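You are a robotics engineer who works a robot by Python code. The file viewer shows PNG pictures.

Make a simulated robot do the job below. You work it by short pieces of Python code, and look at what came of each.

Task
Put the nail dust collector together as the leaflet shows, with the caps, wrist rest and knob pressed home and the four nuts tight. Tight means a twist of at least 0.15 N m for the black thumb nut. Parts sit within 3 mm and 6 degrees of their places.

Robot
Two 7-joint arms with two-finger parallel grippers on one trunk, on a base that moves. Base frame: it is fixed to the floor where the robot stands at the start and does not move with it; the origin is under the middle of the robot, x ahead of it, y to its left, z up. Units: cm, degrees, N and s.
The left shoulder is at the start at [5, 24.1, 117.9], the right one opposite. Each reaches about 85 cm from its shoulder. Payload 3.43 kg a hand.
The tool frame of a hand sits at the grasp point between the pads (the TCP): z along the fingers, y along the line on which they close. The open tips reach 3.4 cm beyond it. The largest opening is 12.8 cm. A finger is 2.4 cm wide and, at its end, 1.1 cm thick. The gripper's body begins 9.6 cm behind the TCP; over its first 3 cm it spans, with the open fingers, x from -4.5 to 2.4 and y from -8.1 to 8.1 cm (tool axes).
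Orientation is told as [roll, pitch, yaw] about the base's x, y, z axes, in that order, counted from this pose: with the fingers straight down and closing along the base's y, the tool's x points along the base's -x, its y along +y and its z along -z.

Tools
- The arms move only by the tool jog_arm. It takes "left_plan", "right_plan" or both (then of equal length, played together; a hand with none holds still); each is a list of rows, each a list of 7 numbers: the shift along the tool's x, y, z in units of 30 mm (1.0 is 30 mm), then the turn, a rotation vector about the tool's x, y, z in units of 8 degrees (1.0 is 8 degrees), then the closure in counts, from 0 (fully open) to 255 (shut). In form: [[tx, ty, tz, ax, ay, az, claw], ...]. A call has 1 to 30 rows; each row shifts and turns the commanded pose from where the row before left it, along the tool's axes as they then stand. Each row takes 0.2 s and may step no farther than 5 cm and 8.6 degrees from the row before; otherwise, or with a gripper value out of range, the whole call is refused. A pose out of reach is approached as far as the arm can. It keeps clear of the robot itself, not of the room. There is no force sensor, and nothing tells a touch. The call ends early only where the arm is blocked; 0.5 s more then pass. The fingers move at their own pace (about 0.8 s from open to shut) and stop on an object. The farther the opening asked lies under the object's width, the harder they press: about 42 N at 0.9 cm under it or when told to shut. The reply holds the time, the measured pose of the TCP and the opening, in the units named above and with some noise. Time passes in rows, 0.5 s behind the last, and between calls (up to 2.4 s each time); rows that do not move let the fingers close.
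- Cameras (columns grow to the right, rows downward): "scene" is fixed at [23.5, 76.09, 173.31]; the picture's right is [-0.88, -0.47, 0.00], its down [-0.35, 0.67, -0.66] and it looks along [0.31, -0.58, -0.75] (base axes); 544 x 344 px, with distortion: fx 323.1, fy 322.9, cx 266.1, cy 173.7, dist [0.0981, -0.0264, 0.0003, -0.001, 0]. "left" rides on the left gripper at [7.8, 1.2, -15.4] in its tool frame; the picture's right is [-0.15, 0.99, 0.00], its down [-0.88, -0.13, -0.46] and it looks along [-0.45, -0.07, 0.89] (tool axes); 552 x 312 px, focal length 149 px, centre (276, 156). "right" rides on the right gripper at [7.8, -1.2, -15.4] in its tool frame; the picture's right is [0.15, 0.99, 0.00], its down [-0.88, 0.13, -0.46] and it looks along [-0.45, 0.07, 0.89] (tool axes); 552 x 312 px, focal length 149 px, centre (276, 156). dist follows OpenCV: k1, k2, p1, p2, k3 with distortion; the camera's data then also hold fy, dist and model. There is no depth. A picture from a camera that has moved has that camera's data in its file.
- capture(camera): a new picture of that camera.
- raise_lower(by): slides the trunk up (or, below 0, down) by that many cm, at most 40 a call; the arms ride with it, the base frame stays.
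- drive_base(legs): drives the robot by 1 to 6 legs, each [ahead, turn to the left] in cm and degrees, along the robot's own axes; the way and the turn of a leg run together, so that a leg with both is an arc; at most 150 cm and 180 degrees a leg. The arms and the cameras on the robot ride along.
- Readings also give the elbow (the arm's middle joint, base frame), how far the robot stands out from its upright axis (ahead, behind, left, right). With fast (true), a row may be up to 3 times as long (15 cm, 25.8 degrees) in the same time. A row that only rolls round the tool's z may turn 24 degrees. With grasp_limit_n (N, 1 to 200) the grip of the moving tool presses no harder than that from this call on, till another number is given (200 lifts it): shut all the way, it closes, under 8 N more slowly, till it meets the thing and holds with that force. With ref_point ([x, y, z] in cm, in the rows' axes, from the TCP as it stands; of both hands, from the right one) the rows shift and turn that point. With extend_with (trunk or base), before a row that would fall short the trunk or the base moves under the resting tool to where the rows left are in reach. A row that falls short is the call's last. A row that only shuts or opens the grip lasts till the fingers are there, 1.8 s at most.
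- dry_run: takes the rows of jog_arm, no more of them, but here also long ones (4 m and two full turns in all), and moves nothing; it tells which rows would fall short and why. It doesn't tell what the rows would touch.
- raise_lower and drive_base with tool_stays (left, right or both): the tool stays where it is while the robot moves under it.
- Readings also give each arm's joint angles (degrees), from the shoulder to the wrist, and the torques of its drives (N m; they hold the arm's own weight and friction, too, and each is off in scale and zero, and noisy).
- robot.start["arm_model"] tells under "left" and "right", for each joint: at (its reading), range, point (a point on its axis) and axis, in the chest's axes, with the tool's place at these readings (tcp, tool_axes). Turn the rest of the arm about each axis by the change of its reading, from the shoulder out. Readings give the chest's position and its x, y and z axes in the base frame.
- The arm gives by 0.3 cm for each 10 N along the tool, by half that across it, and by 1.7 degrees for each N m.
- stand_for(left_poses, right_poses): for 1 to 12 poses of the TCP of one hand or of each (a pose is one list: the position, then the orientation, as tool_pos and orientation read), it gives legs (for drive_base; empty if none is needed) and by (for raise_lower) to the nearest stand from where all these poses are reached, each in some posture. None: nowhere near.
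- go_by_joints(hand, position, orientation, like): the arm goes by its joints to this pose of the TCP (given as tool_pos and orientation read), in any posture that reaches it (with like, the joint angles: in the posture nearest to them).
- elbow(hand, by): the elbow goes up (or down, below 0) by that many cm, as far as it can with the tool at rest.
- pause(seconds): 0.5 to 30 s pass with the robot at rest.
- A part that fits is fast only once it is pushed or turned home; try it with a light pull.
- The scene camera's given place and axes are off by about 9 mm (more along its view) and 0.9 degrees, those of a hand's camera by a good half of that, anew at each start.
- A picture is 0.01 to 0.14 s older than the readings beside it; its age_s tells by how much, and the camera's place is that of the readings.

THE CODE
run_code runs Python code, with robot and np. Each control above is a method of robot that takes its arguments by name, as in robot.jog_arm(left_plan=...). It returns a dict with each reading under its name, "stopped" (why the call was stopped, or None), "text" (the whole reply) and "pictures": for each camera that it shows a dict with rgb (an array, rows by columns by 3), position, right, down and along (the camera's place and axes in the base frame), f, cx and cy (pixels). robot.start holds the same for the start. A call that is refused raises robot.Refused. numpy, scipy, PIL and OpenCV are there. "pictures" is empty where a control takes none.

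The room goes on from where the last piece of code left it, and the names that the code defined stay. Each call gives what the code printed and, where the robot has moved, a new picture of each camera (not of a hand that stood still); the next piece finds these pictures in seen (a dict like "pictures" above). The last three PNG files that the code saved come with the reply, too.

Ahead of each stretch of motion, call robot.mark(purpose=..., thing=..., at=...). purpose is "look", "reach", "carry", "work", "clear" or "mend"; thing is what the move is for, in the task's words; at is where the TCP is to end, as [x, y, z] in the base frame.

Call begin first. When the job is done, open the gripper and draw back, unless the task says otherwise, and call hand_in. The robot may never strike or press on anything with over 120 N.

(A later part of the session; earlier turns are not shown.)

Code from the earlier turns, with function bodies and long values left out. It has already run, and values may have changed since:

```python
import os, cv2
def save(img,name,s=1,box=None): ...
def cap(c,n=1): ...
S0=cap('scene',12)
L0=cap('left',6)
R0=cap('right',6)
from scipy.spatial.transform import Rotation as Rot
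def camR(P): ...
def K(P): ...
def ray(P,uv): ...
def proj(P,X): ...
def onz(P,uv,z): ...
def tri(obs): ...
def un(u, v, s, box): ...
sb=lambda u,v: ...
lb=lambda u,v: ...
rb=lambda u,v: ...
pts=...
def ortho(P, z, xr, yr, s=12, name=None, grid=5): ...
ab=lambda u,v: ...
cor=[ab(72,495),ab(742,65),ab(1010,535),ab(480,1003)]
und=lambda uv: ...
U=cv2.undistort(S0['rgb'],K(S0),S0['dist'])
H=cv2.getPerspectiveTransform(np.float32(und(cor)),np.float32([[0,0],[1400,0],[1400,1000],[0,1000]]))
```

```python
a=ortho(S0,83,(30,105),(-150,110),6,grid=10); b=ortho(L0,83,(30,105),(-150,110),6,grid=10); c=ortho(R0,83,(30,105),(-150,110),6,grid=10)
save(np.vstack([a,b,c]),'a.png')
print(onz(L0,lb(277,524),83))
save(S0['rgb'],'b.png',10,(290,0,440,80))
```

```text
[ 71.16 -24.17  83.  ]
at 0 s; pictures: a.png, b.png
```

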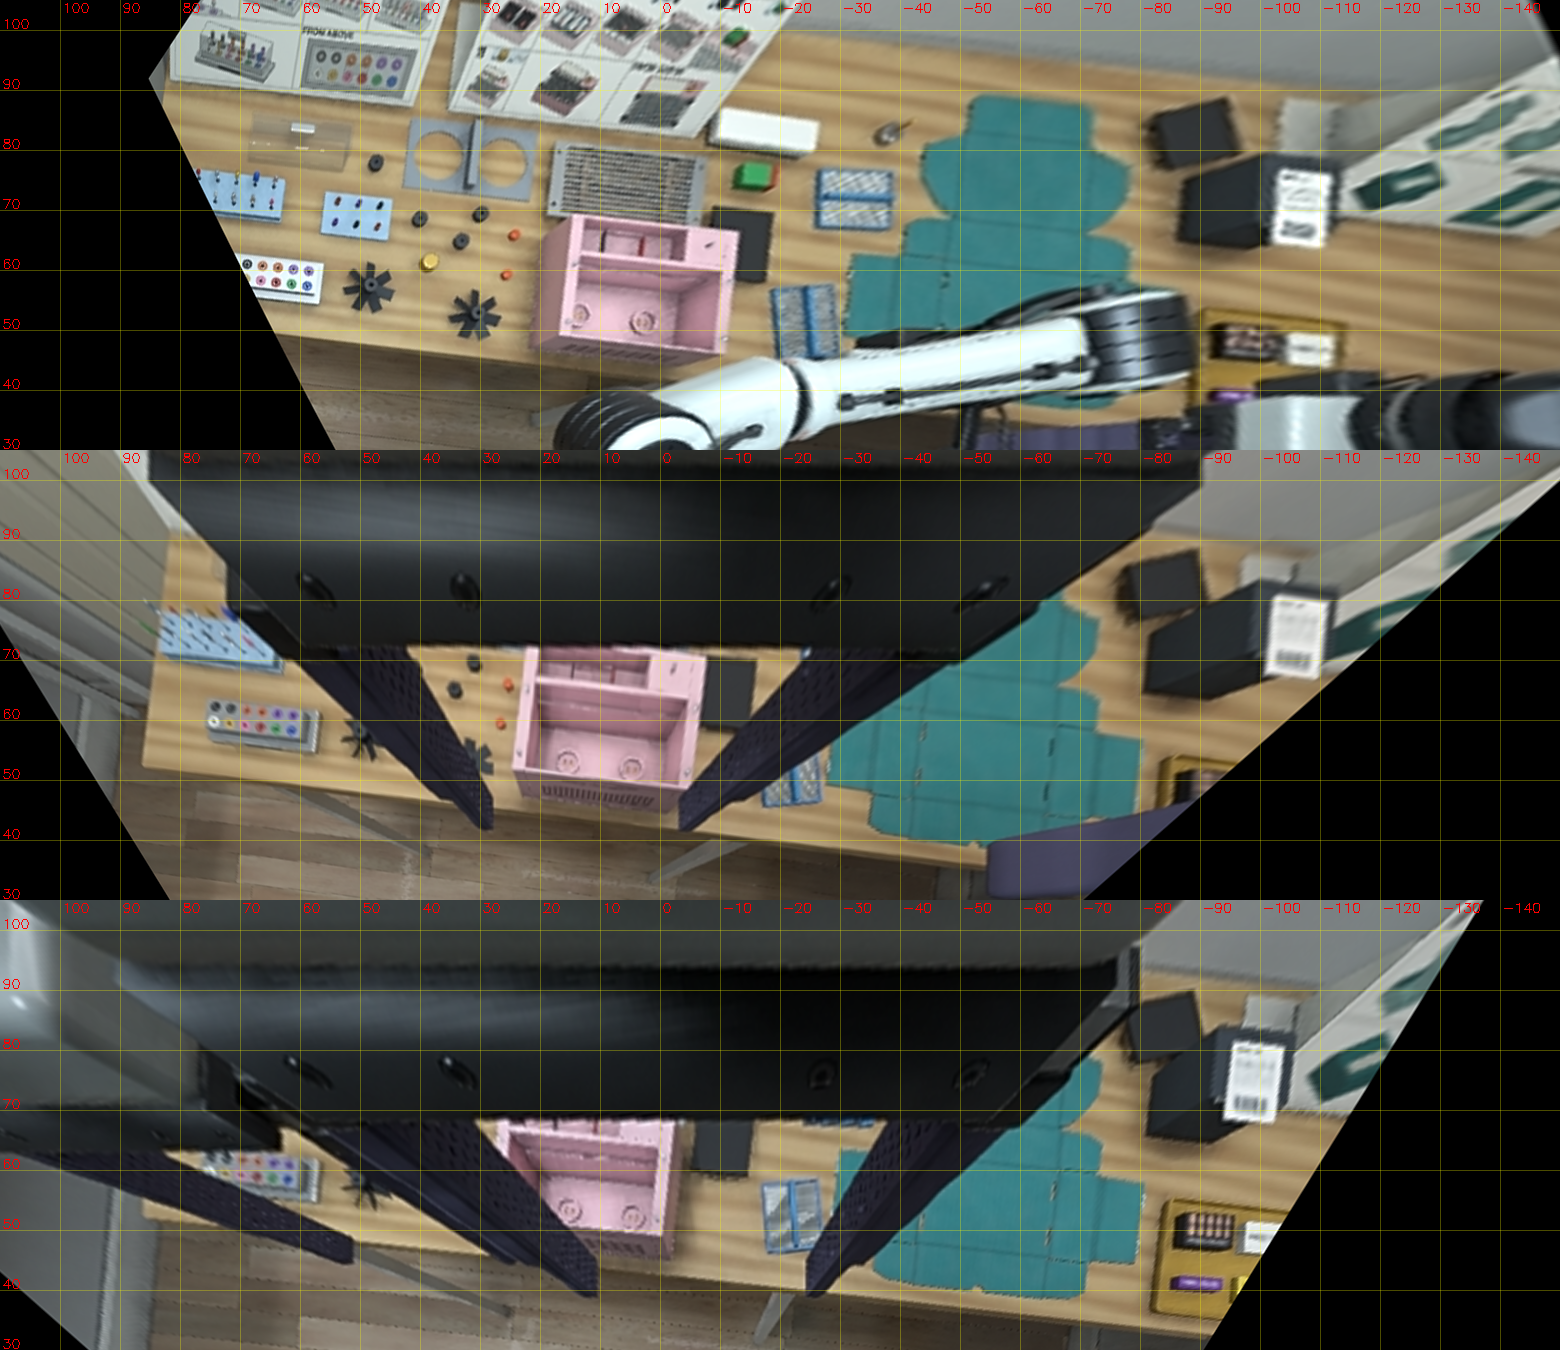

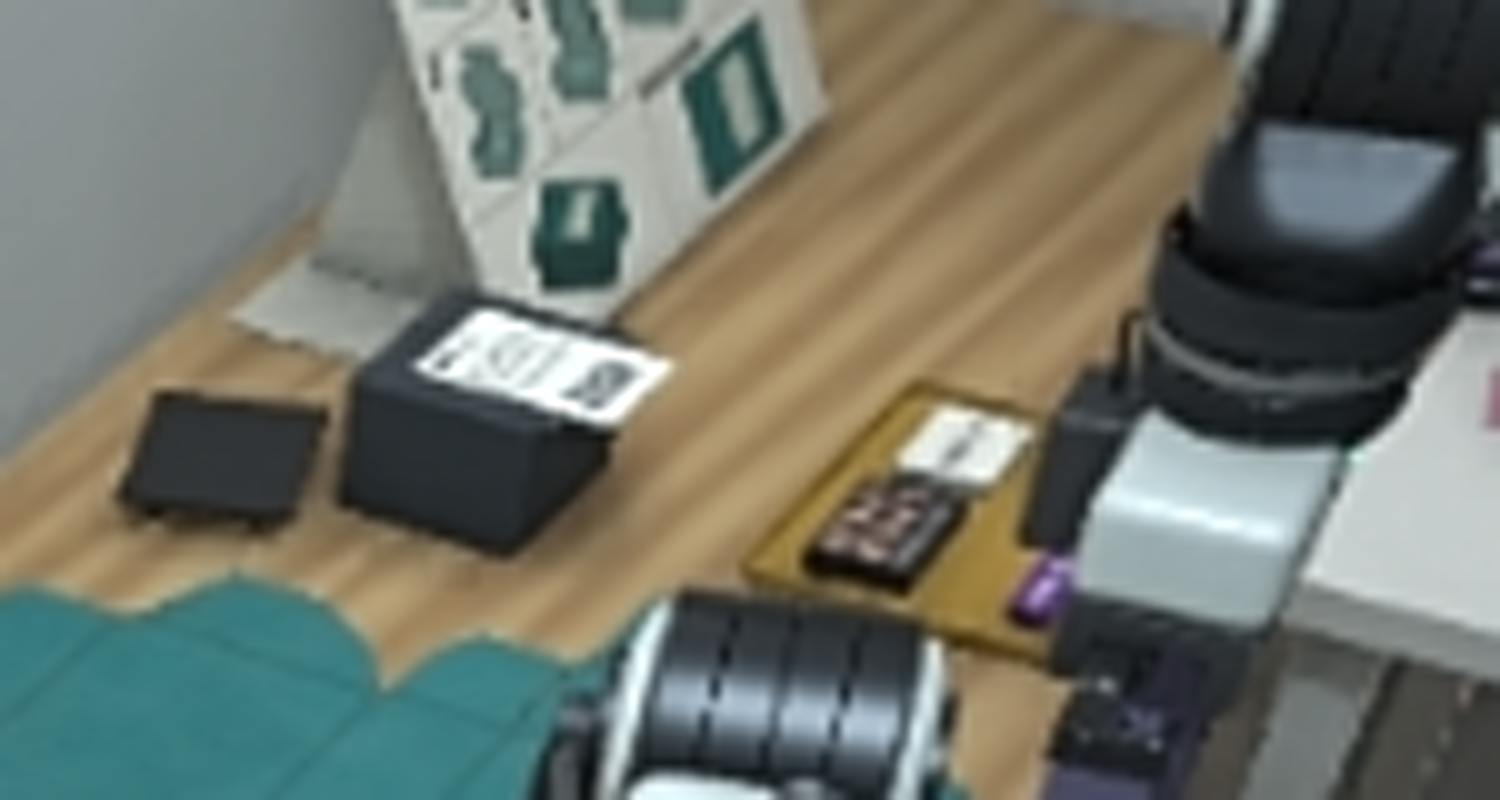

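```python
l3=lambda u,v:un(u,v,3,(0,0))
print('leg foot A',onz(L0,l3(692,350),0),onz(S0,l3(950,698),0))
print('leg foot B',onz(L0,l3(1095,335),0))
print('other table leg foot',onz(L0,l3(375,316),0),onz(S0,l3(1163,472),0))
print('other table corner',onz(S0,l3(1258,180),75),onz(S0,l3(1258,180),83),onz(S0,l3(1405,222),75))
print('edge',[onz(L0,l3(*p),83) for p in [(250,442),(600,434),(950,424),(1550,410)]])
for z in (10,30,45,60): print('knees/wheels',z,onz(L0,l3(630,190),z),onz(L0,l3(797,167),z))
for z in (60,70,80): print('teal',z,onz(L0,l3(340,28),z))
print('LED',tri([(S0,l3(1341,352)),(R0,(355,9))]),tri([(S0,l3(1320,415)),(R0,(460,28))]))
# leaflet plane
A=onz(S0,cor[3],83);B=onz(S0,cor[2],83);e=(B-A)/np.linalg.norm(B-A)
for c,p in((cor[0],A),(cor[1],B)):
    d=ray(S0,c);t=((p-S0['position'])@e)/(d@e);print('leaflet top',S0['position']+t*d)
save(R0['rgb'],'a.png',3)
print([m for m in dir(robot) if not m.startswith('_')])
```

```text
leg foot A [ 47.7  -25.95   0.  ] [ 45.05 -29.9    0.  ]
leg foot B [60.09 84.8   0.  ]
other table leg foot [  26.34 -107.85    0.  ] [  23.42 -113.9     0.  ]
other table corner [  27.95 -115.1    75.  ] [ 27.58 -99.54  83.  ] [   2.74 -111.51   75.  ]
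edge [array([ 36.15, -47.04,  83.  ]), array([ 40.7 , -10.42,  83.  ]), array([44.95, 25.62, 83.  ]), array([52.42, 85.92, 83.  ])]
knees/wheels 10 [ 10.13 -26.22  10.  ] [11.39 11.07 10.  ]
knees/wheels 30 [ 12.95 -18.99  30.  ] [13.99 11.87 30.  ]
knees/wheels 45 [ 15.07 -13.56  45.  ] [15.95 12.48 45.  ]
knees/wheels 60 [17.19 -8.14 60.  ] [17.9  13.08 60.  ]
teal 60 [ -2.1  -34.48  60.  ]
teal 70 [  2.23 -26.87  70.  ]
teal 80 [  6.56 -19.27  80.  ]
LED (array([ 14.79,  -5.18, 118.16]), [array([-3.8,  0.1]), array([  4.7, -16.1])]) (array([ 14.8 ,   3.66, 118.1 ]), [array([-3.2, -0.1]), array([  7.9, -11.5])])
leaflet top [102.03  33.54 107.69]
leaflet top [ 97.2   -7.32 107.97]
['Refused', 'start']
at 0 s; pictures: a.png
```

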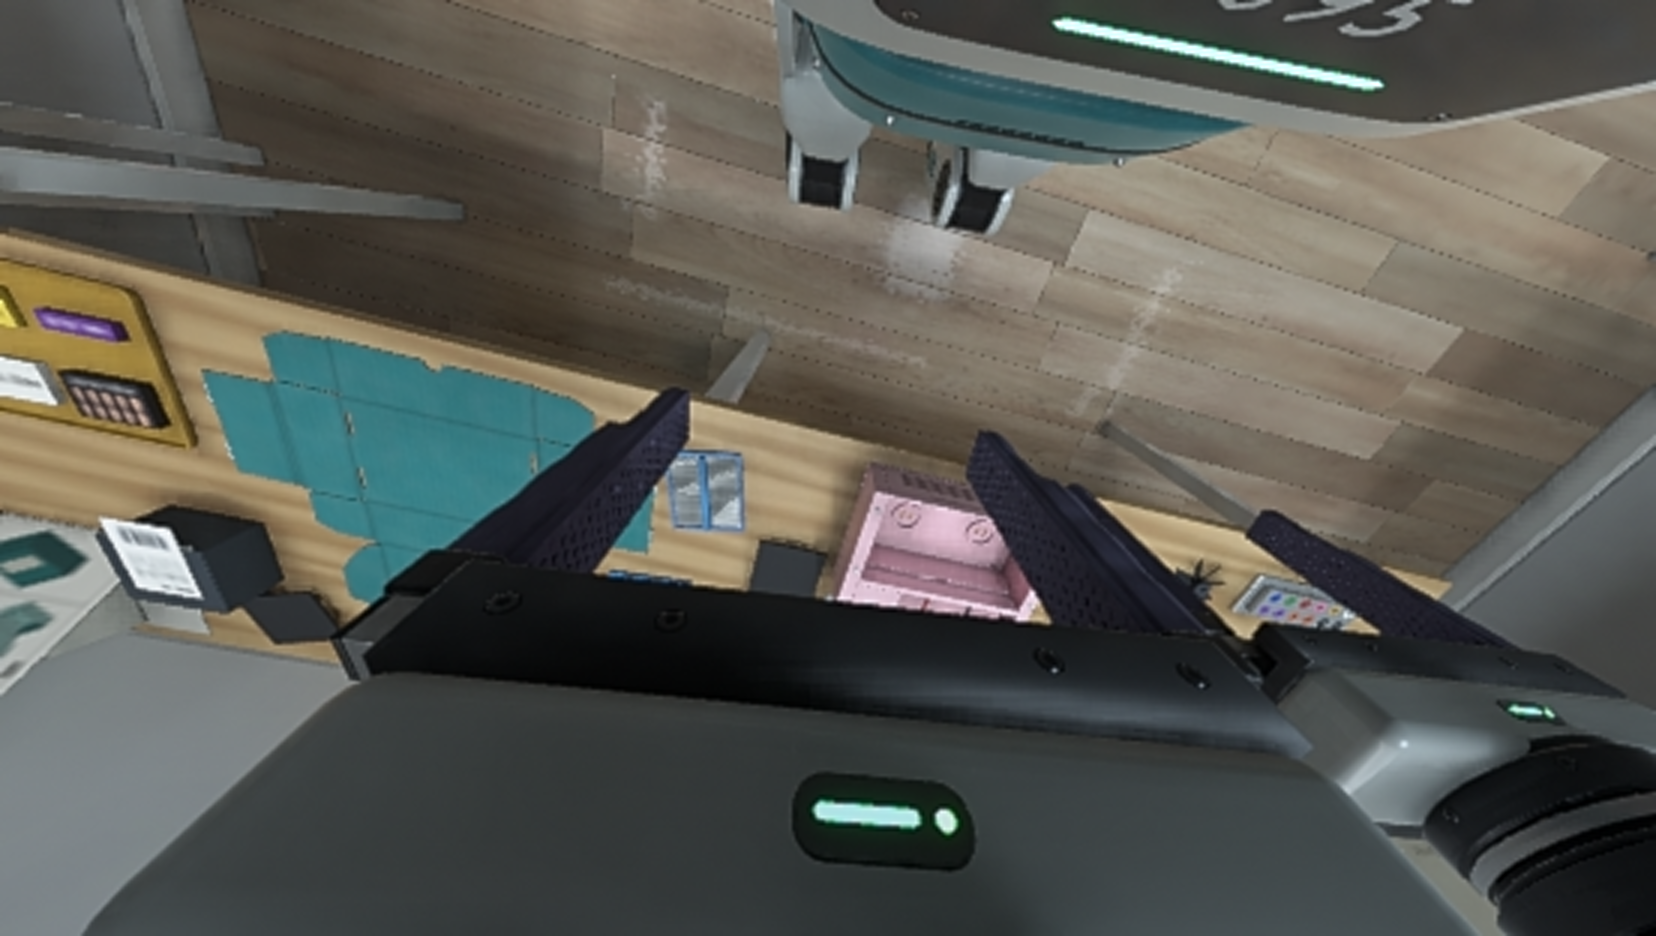

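```python
R00=np.diag([-1.,1,-1])
def R_of(o): return Rot.from_euler('xyz',o,degrees=True).as_matrix()@R00
def o_of(R): return Rot.from_matrix(R@R00).as_euler('xyz',degrees=True)
AM=robot.start['arm_model']
def fk(h,q,frames=False):
    m=AM[h]; R=np.eye(3); t=np.zeros(3); F=[]
    for i in range(7):
        a=np.array(m['axis'][i]);a=a/np.linalg.norm(a);p=np.array(m['point'][i])
        F.append((R@p+t,R@a))
        Ri=Rot.from_rotvec(a*np.radians(q[i]-m['at'][i])).as_matrix()
        t=t+R@(p-Ri@p); R=R@Ri
    p=R@np.array(m['tcp'])+t; Rt=R@np.array(m['tool_axes']).T
    return (p,Rt,F) if frames else (p,Rt)
print(fk('left',AM['left']['at']))
r=robot.stand_for(left_poses=[[57,48.6,87,0,0,0],[79,32,87,0,0,0],[77,47.5,86,0,0,0],[52,15,88,0,0,0],[51,4.4,88,0,0,0],[48.5,21.8,96,0,0,0]],
   right_poses=[[82,-36,86,0,0,0],[82,-15,86,0,0,0],[52,15,87,0,0,0],[51,4.4,87,0,0,0],[52,-22,87,0,0,0]])
print(r['text']); print({k:v for k,v in r.items() if k not in('text','pictures')})
```

```text
(array([34.32, 14.54, -7.26]), array([[-1., -0., -0.],
       [-0.,  1., -0.],
       [ 0., -0., -1.]]))
legs: None
by: None
{'stopped': None, 'legs': None, 'by': None}
at 0 s; pictures: scene
```

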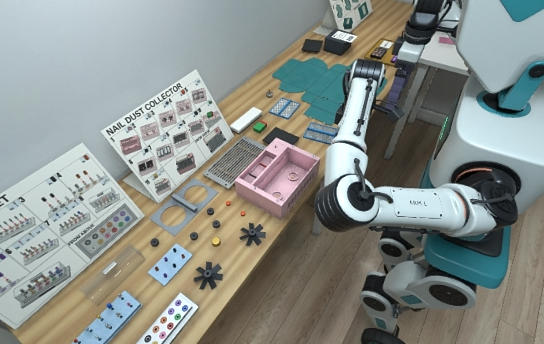

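```python
for lp,rp in [(None,[[82,-36,86,0,0,0]]),(None,[[82,-36,86,0,0,0],[51,4.4,87,0,0,0]]),(None,[[82,-36,86,0,0,0],[52,15,87,0,0,0]]),(None,[[82,-15,86,0,0,0]]),
  ([[79,32,87,0,0,0]],None),([[77,47.5,86,0,0,0]],None),([[79,32,87,0,0,0],[52,15,88,0,0,0],[51,4.4,88,0,0,0]],None),(None,[[82,-84,86,0,0,0]])]:
    kw={}
    if lp: kw['left_poses']=lp
    if rp: kw['right_poses']=rp
    r=robot.stand_for(**kw); print(lp,rp,r['legs'],r['by'])
```

```text
None [[82, -36, 86, 0, 0, 0]] [[22.5, 0.0], [0.0, 30.0]] 0.0
None [[82, -36, 86, 0, 0, 0], [51, 4.4, 87, 0, 0, 0]] [[22.5, 0.0], [0.0, 30.0]] 0.0
None [[82, -36, 86, 0, 0, 0], [52, 15, 87, 0, 0, 0]] [[22.5, 0.0], [0.0, 30.0]] 0.0
None [[82, -15, 86, 0, 0, 0]] [[0.0, 14.0], [30.92, 0.0], [0.0, -14.0]] 0.0
[[79, 32, 87, 0, 0, 0]] None [[0.0, 14.0], [30.92, 0.0], [0.0, -14.0]] 0.0
[[77, 47.5, 86, 0, 0, 0]] None [[0.0, 14.0], [30.92, 0.0], [0.0, -14.0]] 0.0
[[79, 32, 87, 0, 0, 0], [52, 15, 88, 0, 0, 0], [51, 4.4, 88, 0, 0, 0]] None [[0.0, 18.4], [23.72, 0.0], [0.0, -33.4]] 0.0
None [[82, -84, 86, 0, 0, 0]] [[0.0, -76.0], [61.85, 0.0], [0.0, 136.0]] 0.0
at 0 s; pictures: scene
```

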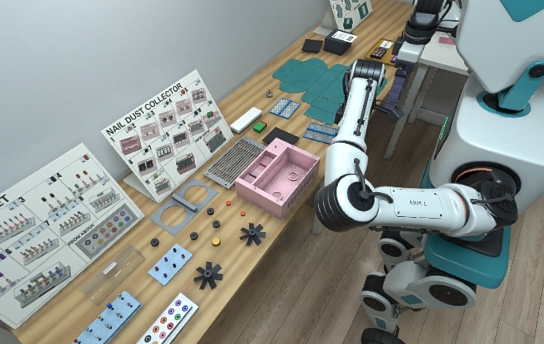

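```python
from scipy.spatial.transform import Slerp
CMD={h:[np.array(robot.start[h+'_tool_pos'],float),R_of(robot.start[h+'_orientation'])] for h in('left','right')}
CLAW={'left':0,'right':0}
def rows_from(p0,R0,poses,claws):
    rows=[];p,R=np.array(p0,float),R0
    for (q,Q),c in zip(poses,claws):
        rows.append([float(x) for x in list(R.T@(np.array(q)-p)/3.0)+list(Rot.from_matrix(R.T@Q).as_rotvec(degrees=True)/8.0)]+[int(round(c))])
        p,R=np.array(q,float),Q
    return rows
def dry(h,poses,verbose=True):
    ps=[(np.array(p[:3],float),R_of(p[3:6])) for p in poses]
    r=robot.dry_run(**{h+'_plan':rows_from(*CMD[h],ps,[CLAW[h]]*len(ps))})
    if verbose: print(r['text'])
    return r
for x in (56,60,62,64,66):
    print(x); r=dry('right',[[45,-24,100,0,0,0],[x,-24,86,0,0,0]])
print({k:v for k,v in r.items() if k not in('text','pictures')})
```

```text
56
every row is in reach
60
every row is in reach
62
every row is in reach
64
every row is in reach
66
right hand would fall short: row 2 (row 2: joint 7 at its end (1 is at the shoulder); short by 0.7 cm and 0.0 degrees; the last pose is in reach with the trunk moved by -5.0 cm; with extend_with the robot looks for a place from which the rows are in reach)
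{'stopped': None, 'right hand would fall short': 'row 2 (row 2: joint 7 at its end (1 is at the shoulder); short by 0.7 cm and 0.0 degrees; the last pose is in reach with the trunk moved by -5.0 cm; with extend_with the robot looks for a place from which the rows are in reach)'}
at 0 s; pictures: scene
```

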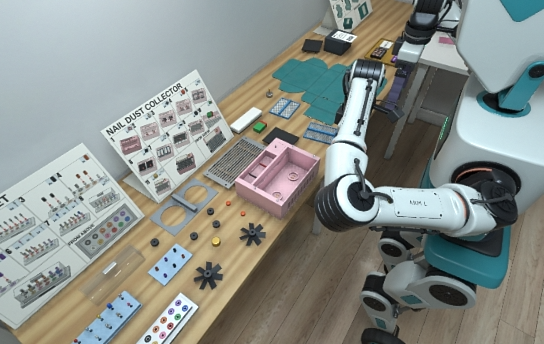

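```python
for nm,p in [('teal',(1040,163)),('teal',(900,132)),('teal',(1150,162)),('kneeR',(820,208)),('kneeL',(975,232)),('chest',(1100,110))]:
    print(nm,[onz(R0,l3(*p),z) for z in (110,83,72,45)])
print('knee',tri([(R0,l3(975,232)),(L0,l3(797,167))]),tri([(R0,l3(820,208)),(L0,l3(630,193))]))
print('teal',onz(S0,l3(1278,770),75),onz(S0,l3(1278,770),80),onz(S0,l3(1278,770),85))
```

```text
teal [array([ 16.99,  -1.79, 110.  ]), array([12.03,  8.25, 83.  ]), array([10.01, 12.34, 72.  ]), array([ 5.04, 22.37, 45.  ])]
teal [array([ 16.8 ,  -8.03, 110.  ]), array([11.63, -5.24, 83.  ]), array([ 9.52, -4.11, 72.  ]), array([ 4.34, -1.32, 45.  ])]
teal [array([ 16.27,   2.92, 110.  ]), array([10.46, 18.42, 83.  ]), array([ 8.1 , 24.73, 72.  ]), array([ 2.29, 40.23, 45.  ])]
kneeR [array([ 20.05, -11.  , 110.  ]), array([ 18.62, -11.65,  83.  ]), array([ 18.05, -11.92,  72.  ]), array([ 16.63, -12.57,  45.  ])]
kneeL [array([ 19.96,  -3.81, 110.  ]), array([18.44,  3.89, 83.  ]), array([17.82,  7.02, 72.  ]), array([16.3 , 14.72, 45.  ])]
chest [array([ 14.88,   0.02, 110.  ]), array([ 7.46, 12.16, 83.  ]), array([ 4.44, 17.1 , 72.  ]), array([-2.97, 29.24, 45.  ])]
knee (array([16.76, 12.77, 51.78]), [array([-0.1,  0.2]), array([ 0. , -0.2])]) (array([ 16.41, -12.37,  48.92]), [array([ 0.3, -1. ]), array([0.1, 1.1])])
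teal [ 1.57  7.38 75.  ] [ 2.68 10.87 80.  ] [ 3.8  14.37 85.  ]
at 0 s; pictures: none, as the robot has not moved
```

```python
LOG=[]
def show(r):
    for k in ('stopped','clock','left_tool_pos','left_orientation','left_finger_gap','left_joint angles','left_joint torques','right_tool_pos','right_orientation','right_finger_gap','right_joint angles','right_joint torques','robot x, y, heading','chest position'):
        if k in r: print(k,r[k])
robot.mark(purpose='reach',thing='nail dust collector parts on the table',at=[50,-9.3,117.9])
r=robot.drive_base(legs=[[21,0]]); print(r['text']); LAST=r
```

```text
clock: 1.9
left_tool_pos: [55.49, 14.85, 110.58]
left_orientation: [0.0, 0.1, 0.4]
left_finger_gap: 12.82
left_joint angles: [113.8, 41.4, -83.9, 117.9, 116.4, -100.3, 79.9]
left_joint torques: [10.89, -0.28, 5.46, -2.65, 0.08, 0.0, -0.02]
left_elbow: [48.31, 43.65, 127.84]
right_tool_pos: [50.36, -9.01, 117.86]
right_orientation: [0.0, 0.0, 0.3]
right_finger_gap: 12.79
right_joint angles: [116.5, 29.0, -70.1, 113.6, -53.8, 108.0, -85.2]
right_joint torques: [9.97, 0.14, 4.92, -2.96, 0.0, 0.1, 0.07]
right_elbow: [51.02, -37.11, 131.15]
trunk travel left (down, up): [-35.0, 5.1]
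robot x, y, heading: [21.42, 0.27, 0.6]
stands out: [38.8, 28.0, 49.2, 44.0]
chest position: [21.27, 0.04, 117.87]
chest axes: [[1.0, 0.0063, -0.0003], [-0.0063, 1.0, 0.0], [0.0003, 0.0, 1.0]]
at 2 s; pictures: scene, right, left
```

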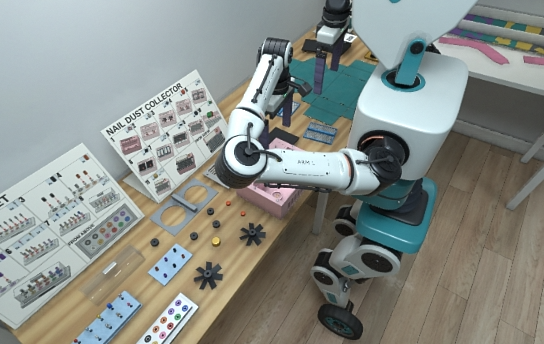

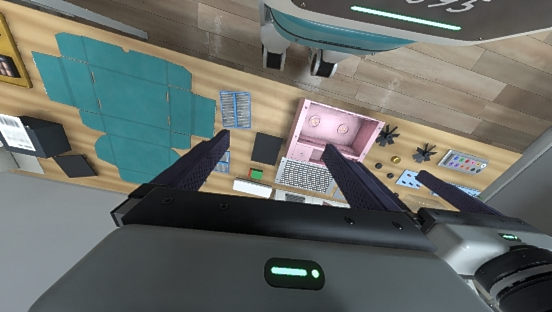

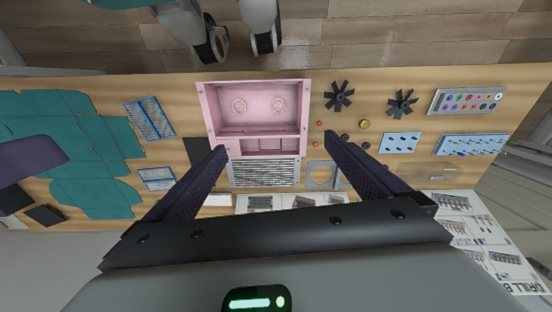

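```python
S1=cap('scene',6);L1=cap('left',6);R1=cap('right',6)
save(L1['rgb'],'a.png',7,(110,60,340,230))
save(R1['rgb'],'b.png',5,(0,10,330,230))
save(S1['rgb'],'c.png',6,(290,0,544,180))
```

```text
at 2 s; pictures: a.png, b.png, c.png
```

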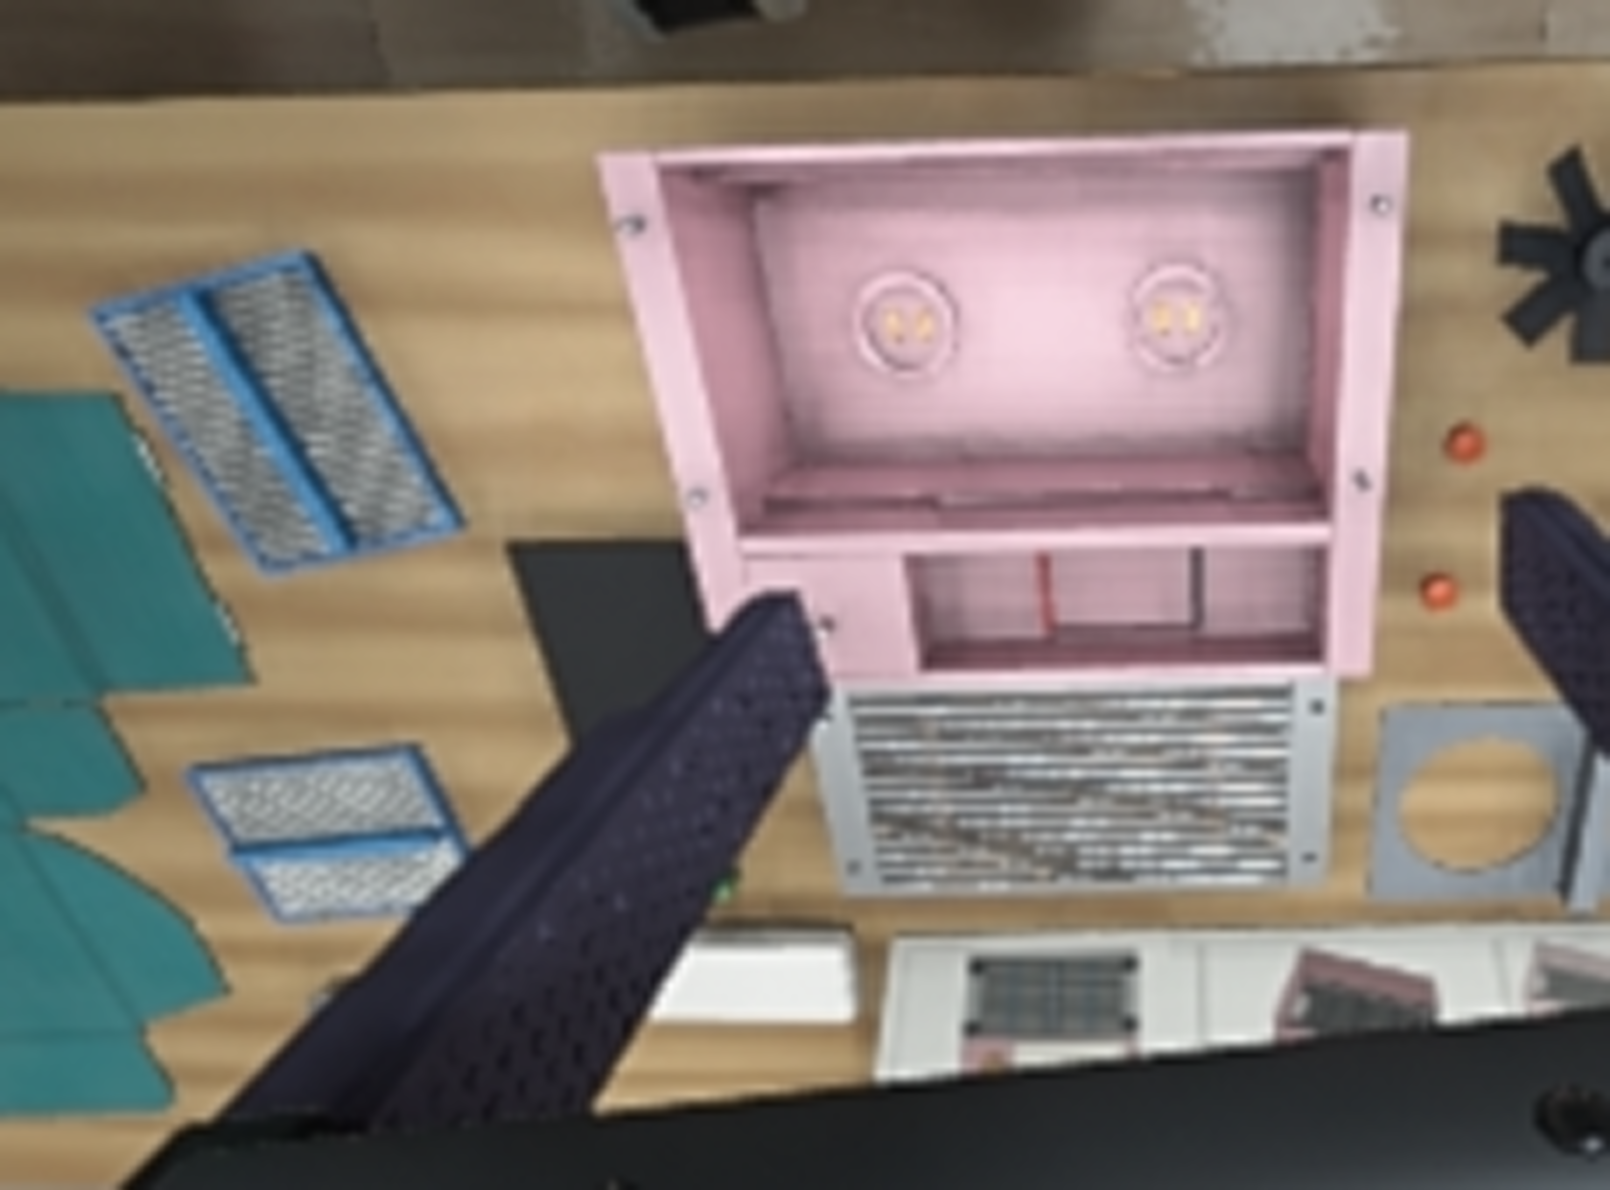

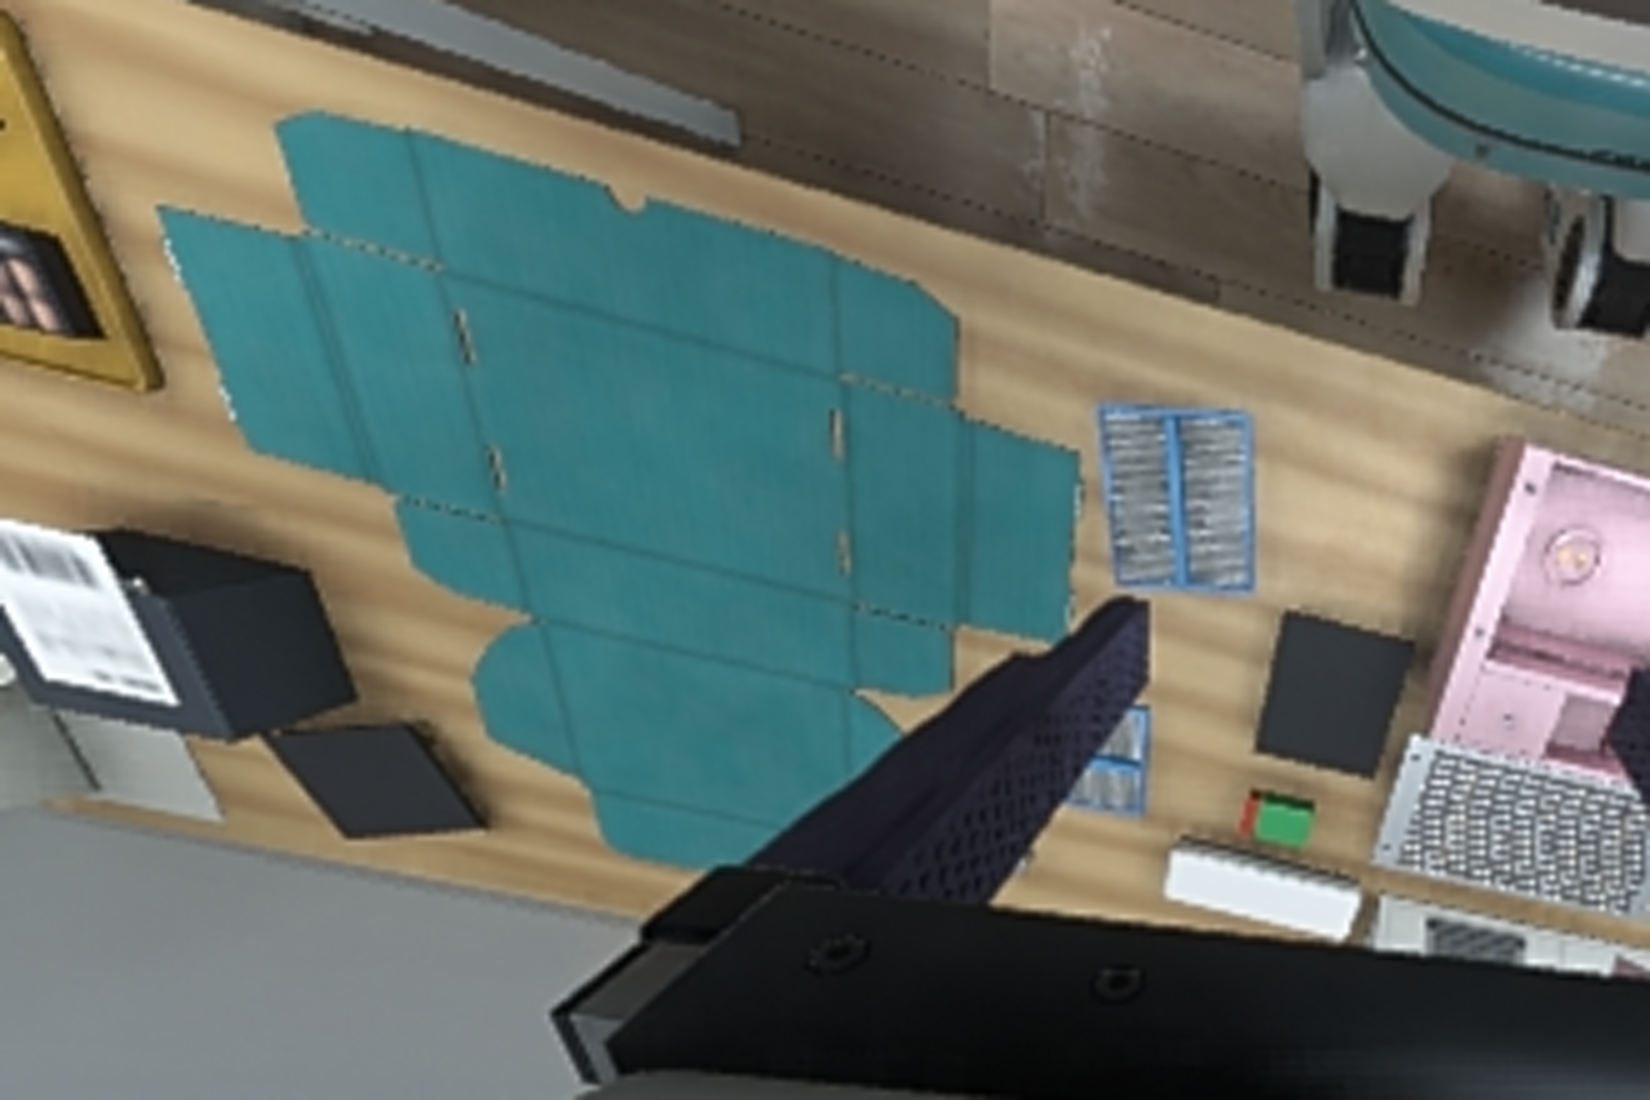

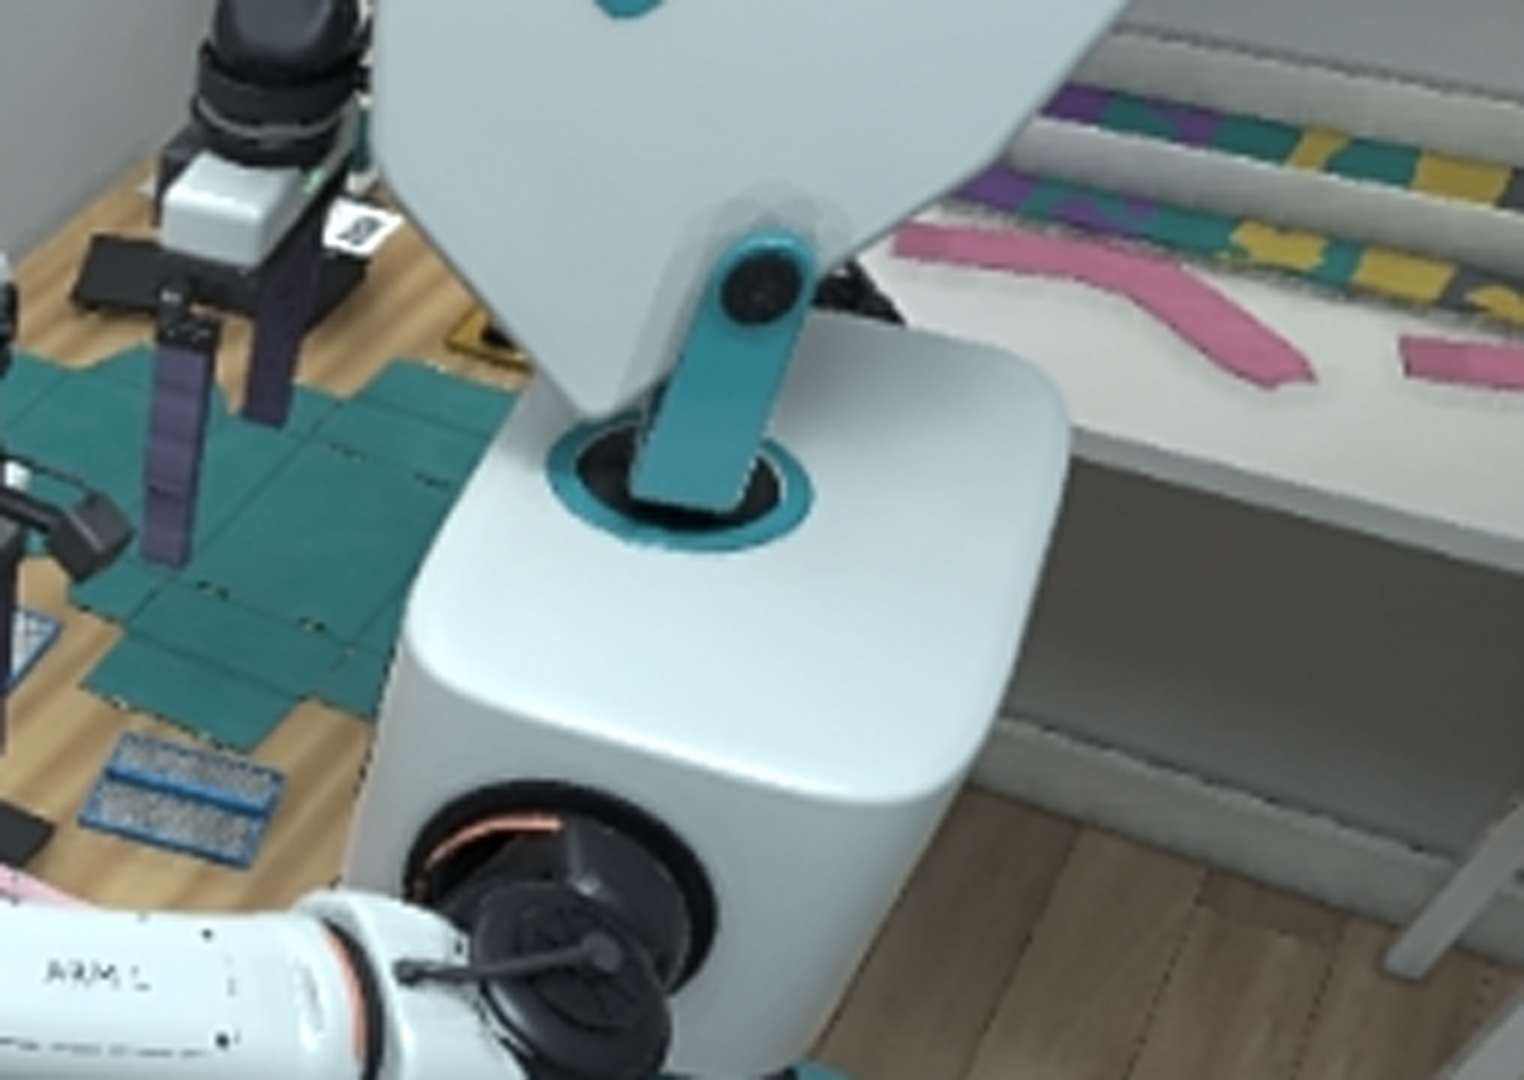

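```python
for c in('left','right'):
    for i in range(3):
        P=robot.capture(camera=c)['pictures'][c]; print(c,P['position'],np.round(P['along'],4).tolist(),np.round(P['right'],4).tolist(),P['age_s'])
print(open('pics/001_left.json').read())
def sync(r,hands=('left','right')):
    for h in hands: CMD[h]=[np.array(r[h+'_tool_pos'],float),R_of(r[h+'_orientation'])]
sync(LAST)
# camera mount in the tool frame, as given
MNT={}
for h,P in (('left',L0),('right',R0)):
    p=np.array(robot.start[h+'_tool_pos']);R=R_of(robot.start[h+'_orientation'])
    print(h,R.T@(P['position']-p),(camR(P)@R).round(4).tolist())
for h,P in (('left',L1),('right',R1)):
    p=np.array(LAST[h+'_tool_pos']);R=R_of(LAST[h+'_orientation'])
    print(h,R.T@(P['position']-p),(camR(P)@R).round(4).tolist())
    MNT[h]=(np.array([7.8,1.2 if h=='left' else -1.2,-15.4]),camR(P)@R)
def vcam(h,p,R):
    t,M=MNT[h]; C=M@R.T
    return dict(position=np.array(p)+R@t,right=C[0],down=C[1],along=C[2],f=148.8,cx=276.,cy=156.)
LA=np.array([86.8,35.3,83]);LB=np.array([82,-5.5,83]);LU=np.array([15.2,-1.8,24.8])
Ln=np.cross(LB-LA,LU);Ln/=np.linalg.norm(Ln);print(Ln)
ims=[]
for p,o in [([84,13,104],[0,-48,-7]),([85,13,107],[0,-58,-7]),([86,13,110],[0,-66,-7]),([85,13,112],[0,-72,-7])]:
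    R=R_of(o);V=vcam('left',p,R);im=L1['rgb'].copy()
    for a in np.linspace(0,1,6): 
        u=proj(V,[LA+a*(LB-LA),LA+a*(LB-LA)+.9*LU]).astype(int);cv2.line(im,tuple(map(int,u[0])),tuple(map(int,u[1])),(255,0,0),1)
    for b in (0,.3,.6,.9):
        u=proj(V,[LA+b*LU,LB+b*LU]).astype(int);cv2.line(im,tuple(map(int,u[0])),tuple(map(int,u[1])),(255,0,0),1)
    print(p,o,V['position'],'tip clearance',(np.array(p)+3.4*R[:,2]-LA)@Ln); ims.append(im)
save(np.vstack([np.hstack(ims[:2]),np.hstack(ims[2:])]),'a.png')
```

```text
left [ 47.65  15.88 125.97] [0.4519, -0.0639, -0.8898] [0.1405, 0.9901, 0.0002] 0.106
left [ 47.65  15.88 125.97] [0.4519, -0.0639, -0.8898] [0.1405, 0.9901, 0.0002] 0.106
left [ 47.65  15.88 125.97] [0.4519, -0.0639, -0.8898] [0.1405, 0.9901, 0.0002] 0.106
right [ 42.44 -10.28 133.2 ] [0.451, 0.0702, -0.8898] [-0.1537, 0.9881, 0.0001] 0.117
right [ 42.44 -10.28 133.2 ] [0.451, 0.0702, -0.8898] [-0.1537, 0.9881, 0.0001] 0.117
right [ 42.44 -10.28 133.2 ] [0.451, 0.0702, -0.8898] [-0.1537, 0.9881, 0.0001] 0.117
{"position": [26.51, 15.73, 126.02], "right": [0.1473, 0.9891, 0.0009], "down": [0.8807, -0.1315, 0.455], "along": [0.4502, -0.0662, -0.8905], "f": 148.8, "cx": 276.0, "cy": 156.0, "age_s": 0.091}
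left [  7.67   1.18 -15.31] [[-0.1473, 0.9891, -0.0009], [-0.8807, -0.1315, -0.455], [-0.4502, -0.0662, 0.8905]]
right [  7.64  -1.15 -15.43] [[0.1447, 0.9895, -0.0011], [-0.8807, 0.1282, -0.4561], [-0.4511, 0.067, 0.8899]]
left [  7.86   1.08 -15.38] [[-0.1474, 0.9891, -0.0005], [-0.8793, -0.1313, -0.4579], [-0.4529, -0.0671, 0.889]]
right [  7.93  -1.23 -15.34] [[0.1486, 0.9889, -0.0001], [-0.8799, 0.1322, -0.4564], [-0.4513, 0.0679, 0.8898]]
[-0.85  0.1   0.53]
[84, 13, 104] [0, -48, -7] [ 67.61  16.22 108.51] tip clearance 7.833530639087487
[85, 13, 107] [0, -58, -7] [ 68.08  16.29 108.55] tip clearance 8.509088831923725
[86, 13, 110] [0, -66, -7] [ 69.03  16.29 109.14] tip clearance 9.27003643507416
[85, 13, 112] [0, -72, -7] [ 68.22  16.27 109.34] tip clearance 11.231567674950602
at 2 s; pictures: a.png
```

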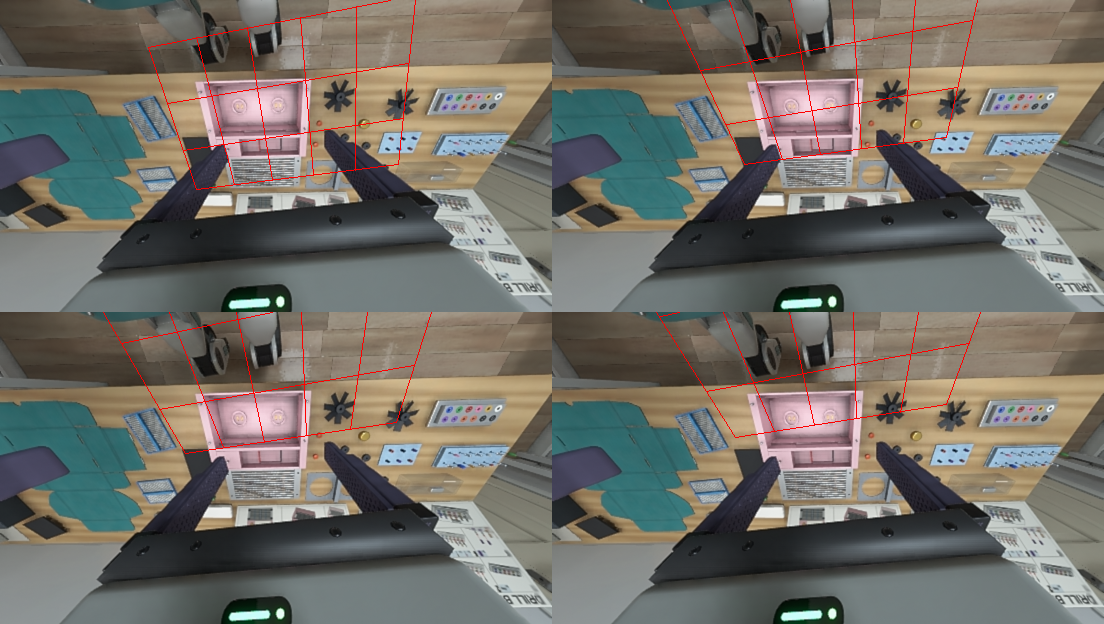

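```python
def claw_of(gap): return float(np.clip(255*(1-gap/12.8),0,255))
def W(p=None,o=None,v=22,r=4,gap=None,R=None,w=38,hold=0,claw=None):
    return dict(p=None if p is None else np.array(p,float),R=(R if R is not None else (None if o is None else R_of(o))),v=v,r=r,claw=(claw if claw is not None else (None if gap is None else claw_of(gap))),w=w,hold=hold)
def plan(h,wps,acc=45.):
    p0,R0=CMD[h]; P=[p0];Rs=[R0];C=[CLAW[h]]
    for w in wps:
        P.append(P[-1] if w['p'] is None else w['p']);Rs.append(Rs[-1] if w['R'] is None else w['R']);C.append(C[-1] if w['claw'] is None else w['claw'])
    n=len(wps); L=[np.linalg.norm(P[i+1]-P[i]) for i in range(n)]
    rv=[Rot.from_matrix(Rs[i].T@Rs[i+1]).as_rotvec() for i in range(n)]
    # blend fractions at the inner corners
    bl=[(0,0)]+[ (lambda r:(r/max(L[i-1],1e-9),r/max(L[i],1e-9)))(min(wps[i-1]['r'],.45*L[i-1],.45*L[i])) for i in range(1,n)]+[(0,0)]
    def pos(i,u):
        if i+1<n and bl[i+1][0]>0 and u>1-bl[i+1][0]: k=i+1;t=.5*(u-(1-bl[k][0]))/bl[k][0]
        elif i>0 and bl[i][1]>0 and u<bl[i][1]: k=i;t=.5+.5*u/bl[k][1]
        else: return P[i]+u*(P[i+1]-P[i])
        a=P[k]+(P[k-1]-P[k])*bl[k][0];b=P[k]+(P[k+1]-P[k])*bl[k][1]
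        return (1-t)**2*a+2*t*(1-t)*P[k]+t*t*b
    N=80;U=[];ds=[];vm=[]
    for i in range(n):
        ang=np.degrees(np.linalg.norm(rv[i])); wmax=wps[i]['w']
        for j in range(N):
            d=max(np.linalg.norm(pos(i,(j+1)/N)-pos(i,j/N)),ang/N*0.35*min(1,38/wmax),1e-5)
            T=max(np.linalg.norm(pos(i,(j+1)/N)-pos(i,j/N))/wps[i]['v'],ang/N/wmax,1e-6)
            U.append(i+j/N);ds.append(d);vm.append(d/T)
    U.append(n);v=np.array([0]+[min(vm[k],vm[k+1]) for k in range(len(vm)-1)]+[0.])
    for i in range(1,n):
        if wps[i-1]['r']==0: v[i*N]=min(v[i*N],2.)
    for k in range(len(ds)): v[k+1]=min(v[k+1],np.sqrt(v[k]**2+2*acc*ds[k]))
    for k in range(len(ds)-1,-1,-1): v[k]=min(v[k],np.sqrt(v[k+1]**2+2*acc*ds[k]))
    t=np.concatenate([[0],np.cumsum([2*ds[k]/max(v[k]+v[k+1],1e-6) for k in range(len(ds))])])
    m=max(1,int(np.ceil(t[-1]/0.2-1e-6)));poses=[];cl=[]
    for u in np.interp(np.arange(1,m+1)*t[-1]/m,t,U):
        i=min(int(u),n-1);f=u-i
        poses.append((pos(i,f),Rs[i]@Rot.from_rotvec(rv[i]*f).as_matrix()));cl.append(C[i]+(C[i+1]-C[i])*min(1,f*1.5+.0))
    return poses,cl
def hold(pl,n,claw=None):
    poses,cl=pl
    return poses+[poses[-1]]*n, cl+[cl[-1] if claw is None else claw]*n
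def still(h,n,claw): return [tuple(CMD[h])]*n,[claw]*n
HIST=[]
def run(left=None,right=None,dryrun=False,quiet=False,**kw):
    global LAST
    pl={h:p for h,p in(('left',left),('right',right)) if p is not None}
    n=max(len(p[0]) for p in pl.values())
    pl={h:hold(p,n-len(p[0])) for h,p in pl.items()}
    if dryrun:
        args={}
        for h,p in pl.items():
            idx=list(range(n)) if n<=30 else sorted(set(np.linspace(0,n-1,30).round().astype(int)))
            args[h+'_plan']=rows_from(*CMD[h],[p[0][i] for i in idx],[p[1][i] for i in idx])
        r=robot.dry_run(**args);print(n,'rows;',r['text']);return r
    for s in range(0,n,30):
        args={h+'_plan':rows_from(*CMD[h],p[0][s:s+30],p[1][s:s+30]) for h,p in pl.items()}
        r=robot.jog_arm(**args,**kw); LAST=r
        for h,p in pl.items():
            CMD[h]=[np.array(p[0][s:s+30][-1][0]),p[0][s:s+30][-1][1]];CLAW[h]=p[1][s:s+30][-1]
        if r['stopped']: print('STOPPED',r['stopped']);print(r['text']);break
    HIST.append((({h:(CMD[h][0].copy(),CMD[h][1].copy()) for h in CMD}),r,list(pl)))
    if not quiet:
        for h in pl: rep(h,r)
    return r
def chest(r):
    A=np.array(r['chest axes']).T;u,s,vt=np.linalg.svd(A);return np.array(r['chest position']),u@vt
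def fkw(h,r):
    c,A=chest(r);p,R=fk(h,r[h+'_joint angles']);return c+A@p,A@R
def rep(h,r):
    p=np.array(r[h+'_tool_pos']);pf,Rf=fkw(h,r)
    print(h,'t',r['clock'],'cmd',CMD[h][0],o_of(CMD[h][1]).round(1),'| meas-cmd',p-CMD[h][0],r[h+'_orientation'],'| fk-cmd',pf-CMD[h][0],o_of(Rf).round(1),'gap',r[h+'_finger_gap'])
    print('   q',r[h+'_joint angles'],'tq',r[h+'_joint torques'],'elbow',r[h+'_elbow'],'chest',r['chest position'])
for h in('left','right'):
    CMD[h]=list(fkw(h,LAST)); rep(h,LAST)
pl=plan('left',[W([72,14,109],[0,-22,-7]),W([87,13,104.5],[0,-54,-7])]);run(left=pl,dryrun=True)
pr=plan('right',[W([79,-35,99],[0,0,-35],gap=6)]);run(right=pr,dryrun=True)
pr=plan('right',[W([79,-35,99],[0,0,-35],gap=6),W([82,-36,86.5])]);run(right=pr,dryrun=True)
pr=plan('right',[W([79,-35,99],[0,0,-35],gap=6),W([82,-36,86.5]),W([80,-34,100]),W([52,15,100],[0,0,-7]),W([52,15,87.5])]);run(right=pr,dryrun=True)
```

```text
left t 1.9 cmd [ 55.49  14.79 110.61] [-0.   0.   0.4] | meas-cmd [ 0.    0.06 -0.03] [0.0, 0.1, 0.4] | fk-cmd [0. 0. 0.] [-0.   0.   0.4] gap 12.82
   q [113.8, 41.4, -83.9, 117.9, 116.4, -100.3, 79.9] tq [10.89, -0.28, 5.46, -2.65, 0.08, 0.0, -0.02] elbow [48.31, 43.65, 127.84] chest [21.27, 0.04, 117.87]
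right t 1.9 cmd [ 50.36  -9.07 117.78] [0.  0.1 0.3] | meas-cmd [-0.    0.06  0.08] [0.0, 0.0, 0.3] | fk-cmd [0. 0. 0.] [0.  0.1 0.3] gap 12.79
   q [116.5, 29.0, -70.1, 113.6, -53.8, 108.0, -85.2] tq [9.97, 0.14, 4.92, -2.96, 0.0, 0.1, 0.07] elbow [51.02, -37.11, 131.15] chest [21.27, 0.04, 117.87]
11 rows; every row is in reach
13 rows; every row is in reach
16 rows; every row is in reach
33 rows; right hand would fall short: row 25, 26, 27, 28, 29, 30 (row 25: the arm would meet the other arm; short by 4.0 cm and 2.0 degrees; no clear posture reaches the last pose from here; it does with the base -10.0 cm ahead and 0.0 to the left; it does with the tool turned by [9.0, -12.0, 0.0] degrees about the base axes; with extend_with the robot looks for a place from which the rows are in reach)
at 2 s; pictures: scene
```

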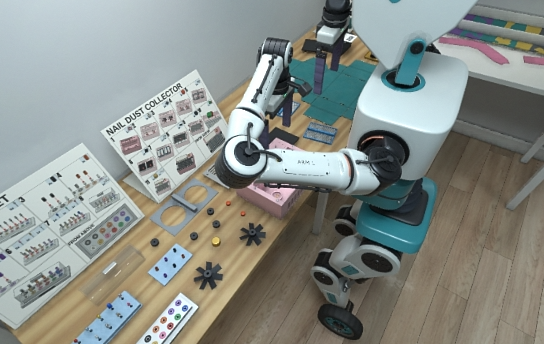

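```python
robot.mark(purpose='look',thing='leaflet and the strip behind the housing',at=[87,13,104.5])
r=run(left=plan('left',[W([73,13,109],[0,-20,-7])]),right=plan('right',[W([67,-25,106],[0,0,-20])]))
VIEWS={'left':[(L0,robot.start),(L1,None)],'right':[(R0,robot.start),(R1,None)]}
a=robot.capture(camera='left')['pictures']['left']['rgb'];b=robot.capture(camera='left')['pictures']['left']['rgb']
print(np.abs(a.astype(int)-b).mean())
L2=cap('left',4);R2=cap('right',4);S2=cap('scene',2)
print(r['pictures']['left']['position'],L2['position'])
save(L2['rgb'],'a.png',4,(80,0,490,230));save(R2['rgb'],'b.png',4,(100,0,510,230))
```

```text
left t 4.2 cmd [ 73.  13. 109.] [ -0. -20.  -7.] | meas-cmd [-0.11  0.04 -0.01] [0.0, -19.8, -7.2] | fk-cmd [-0.15  0.02 -0.07] [  0.1 -19.8  -7. ] gap 12.82
   q [108.2, 34.6, -88.8, 99.8, 89.9, -88.4, 58.2] tq [13.13, -0.55, 6.59, -1.13, -0.29, 0.17, 0.05] elbow [51.35, 40.11, 126.31] chest [21.21, 0.0, 117.67]
right t 4.2 cmd [ 67. -25. 106.] [  0.   0. -20.] | meas-cmd [0.23 0.03 0.07] [0.1, -0.1, -19.7] | fk-cmd [ 0.14 -0.19  0.07] [ -0.   -0.1 -19.8] gap 12.79
   q [106.7, 50.5, -90.4, 99.4, -77.4, 100.5, -109.8] tq [12.19, -0.91, 6.53, -0.92, -0.08, 0.07, 0.13] elbow [47.1, -46.45, 123.81] chest [21.21, 0.0, 117.67]
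16.283483525331352
Traceback (most recent call last):
  File "code16", line 8, in <module>
    print(r['pictures']['left']['position'],L2['position'])
          ~~~~~~~~~~~~~^^^^^^^^
KeyError: 'left'
at 4 s; pictures: scene, right, left
```

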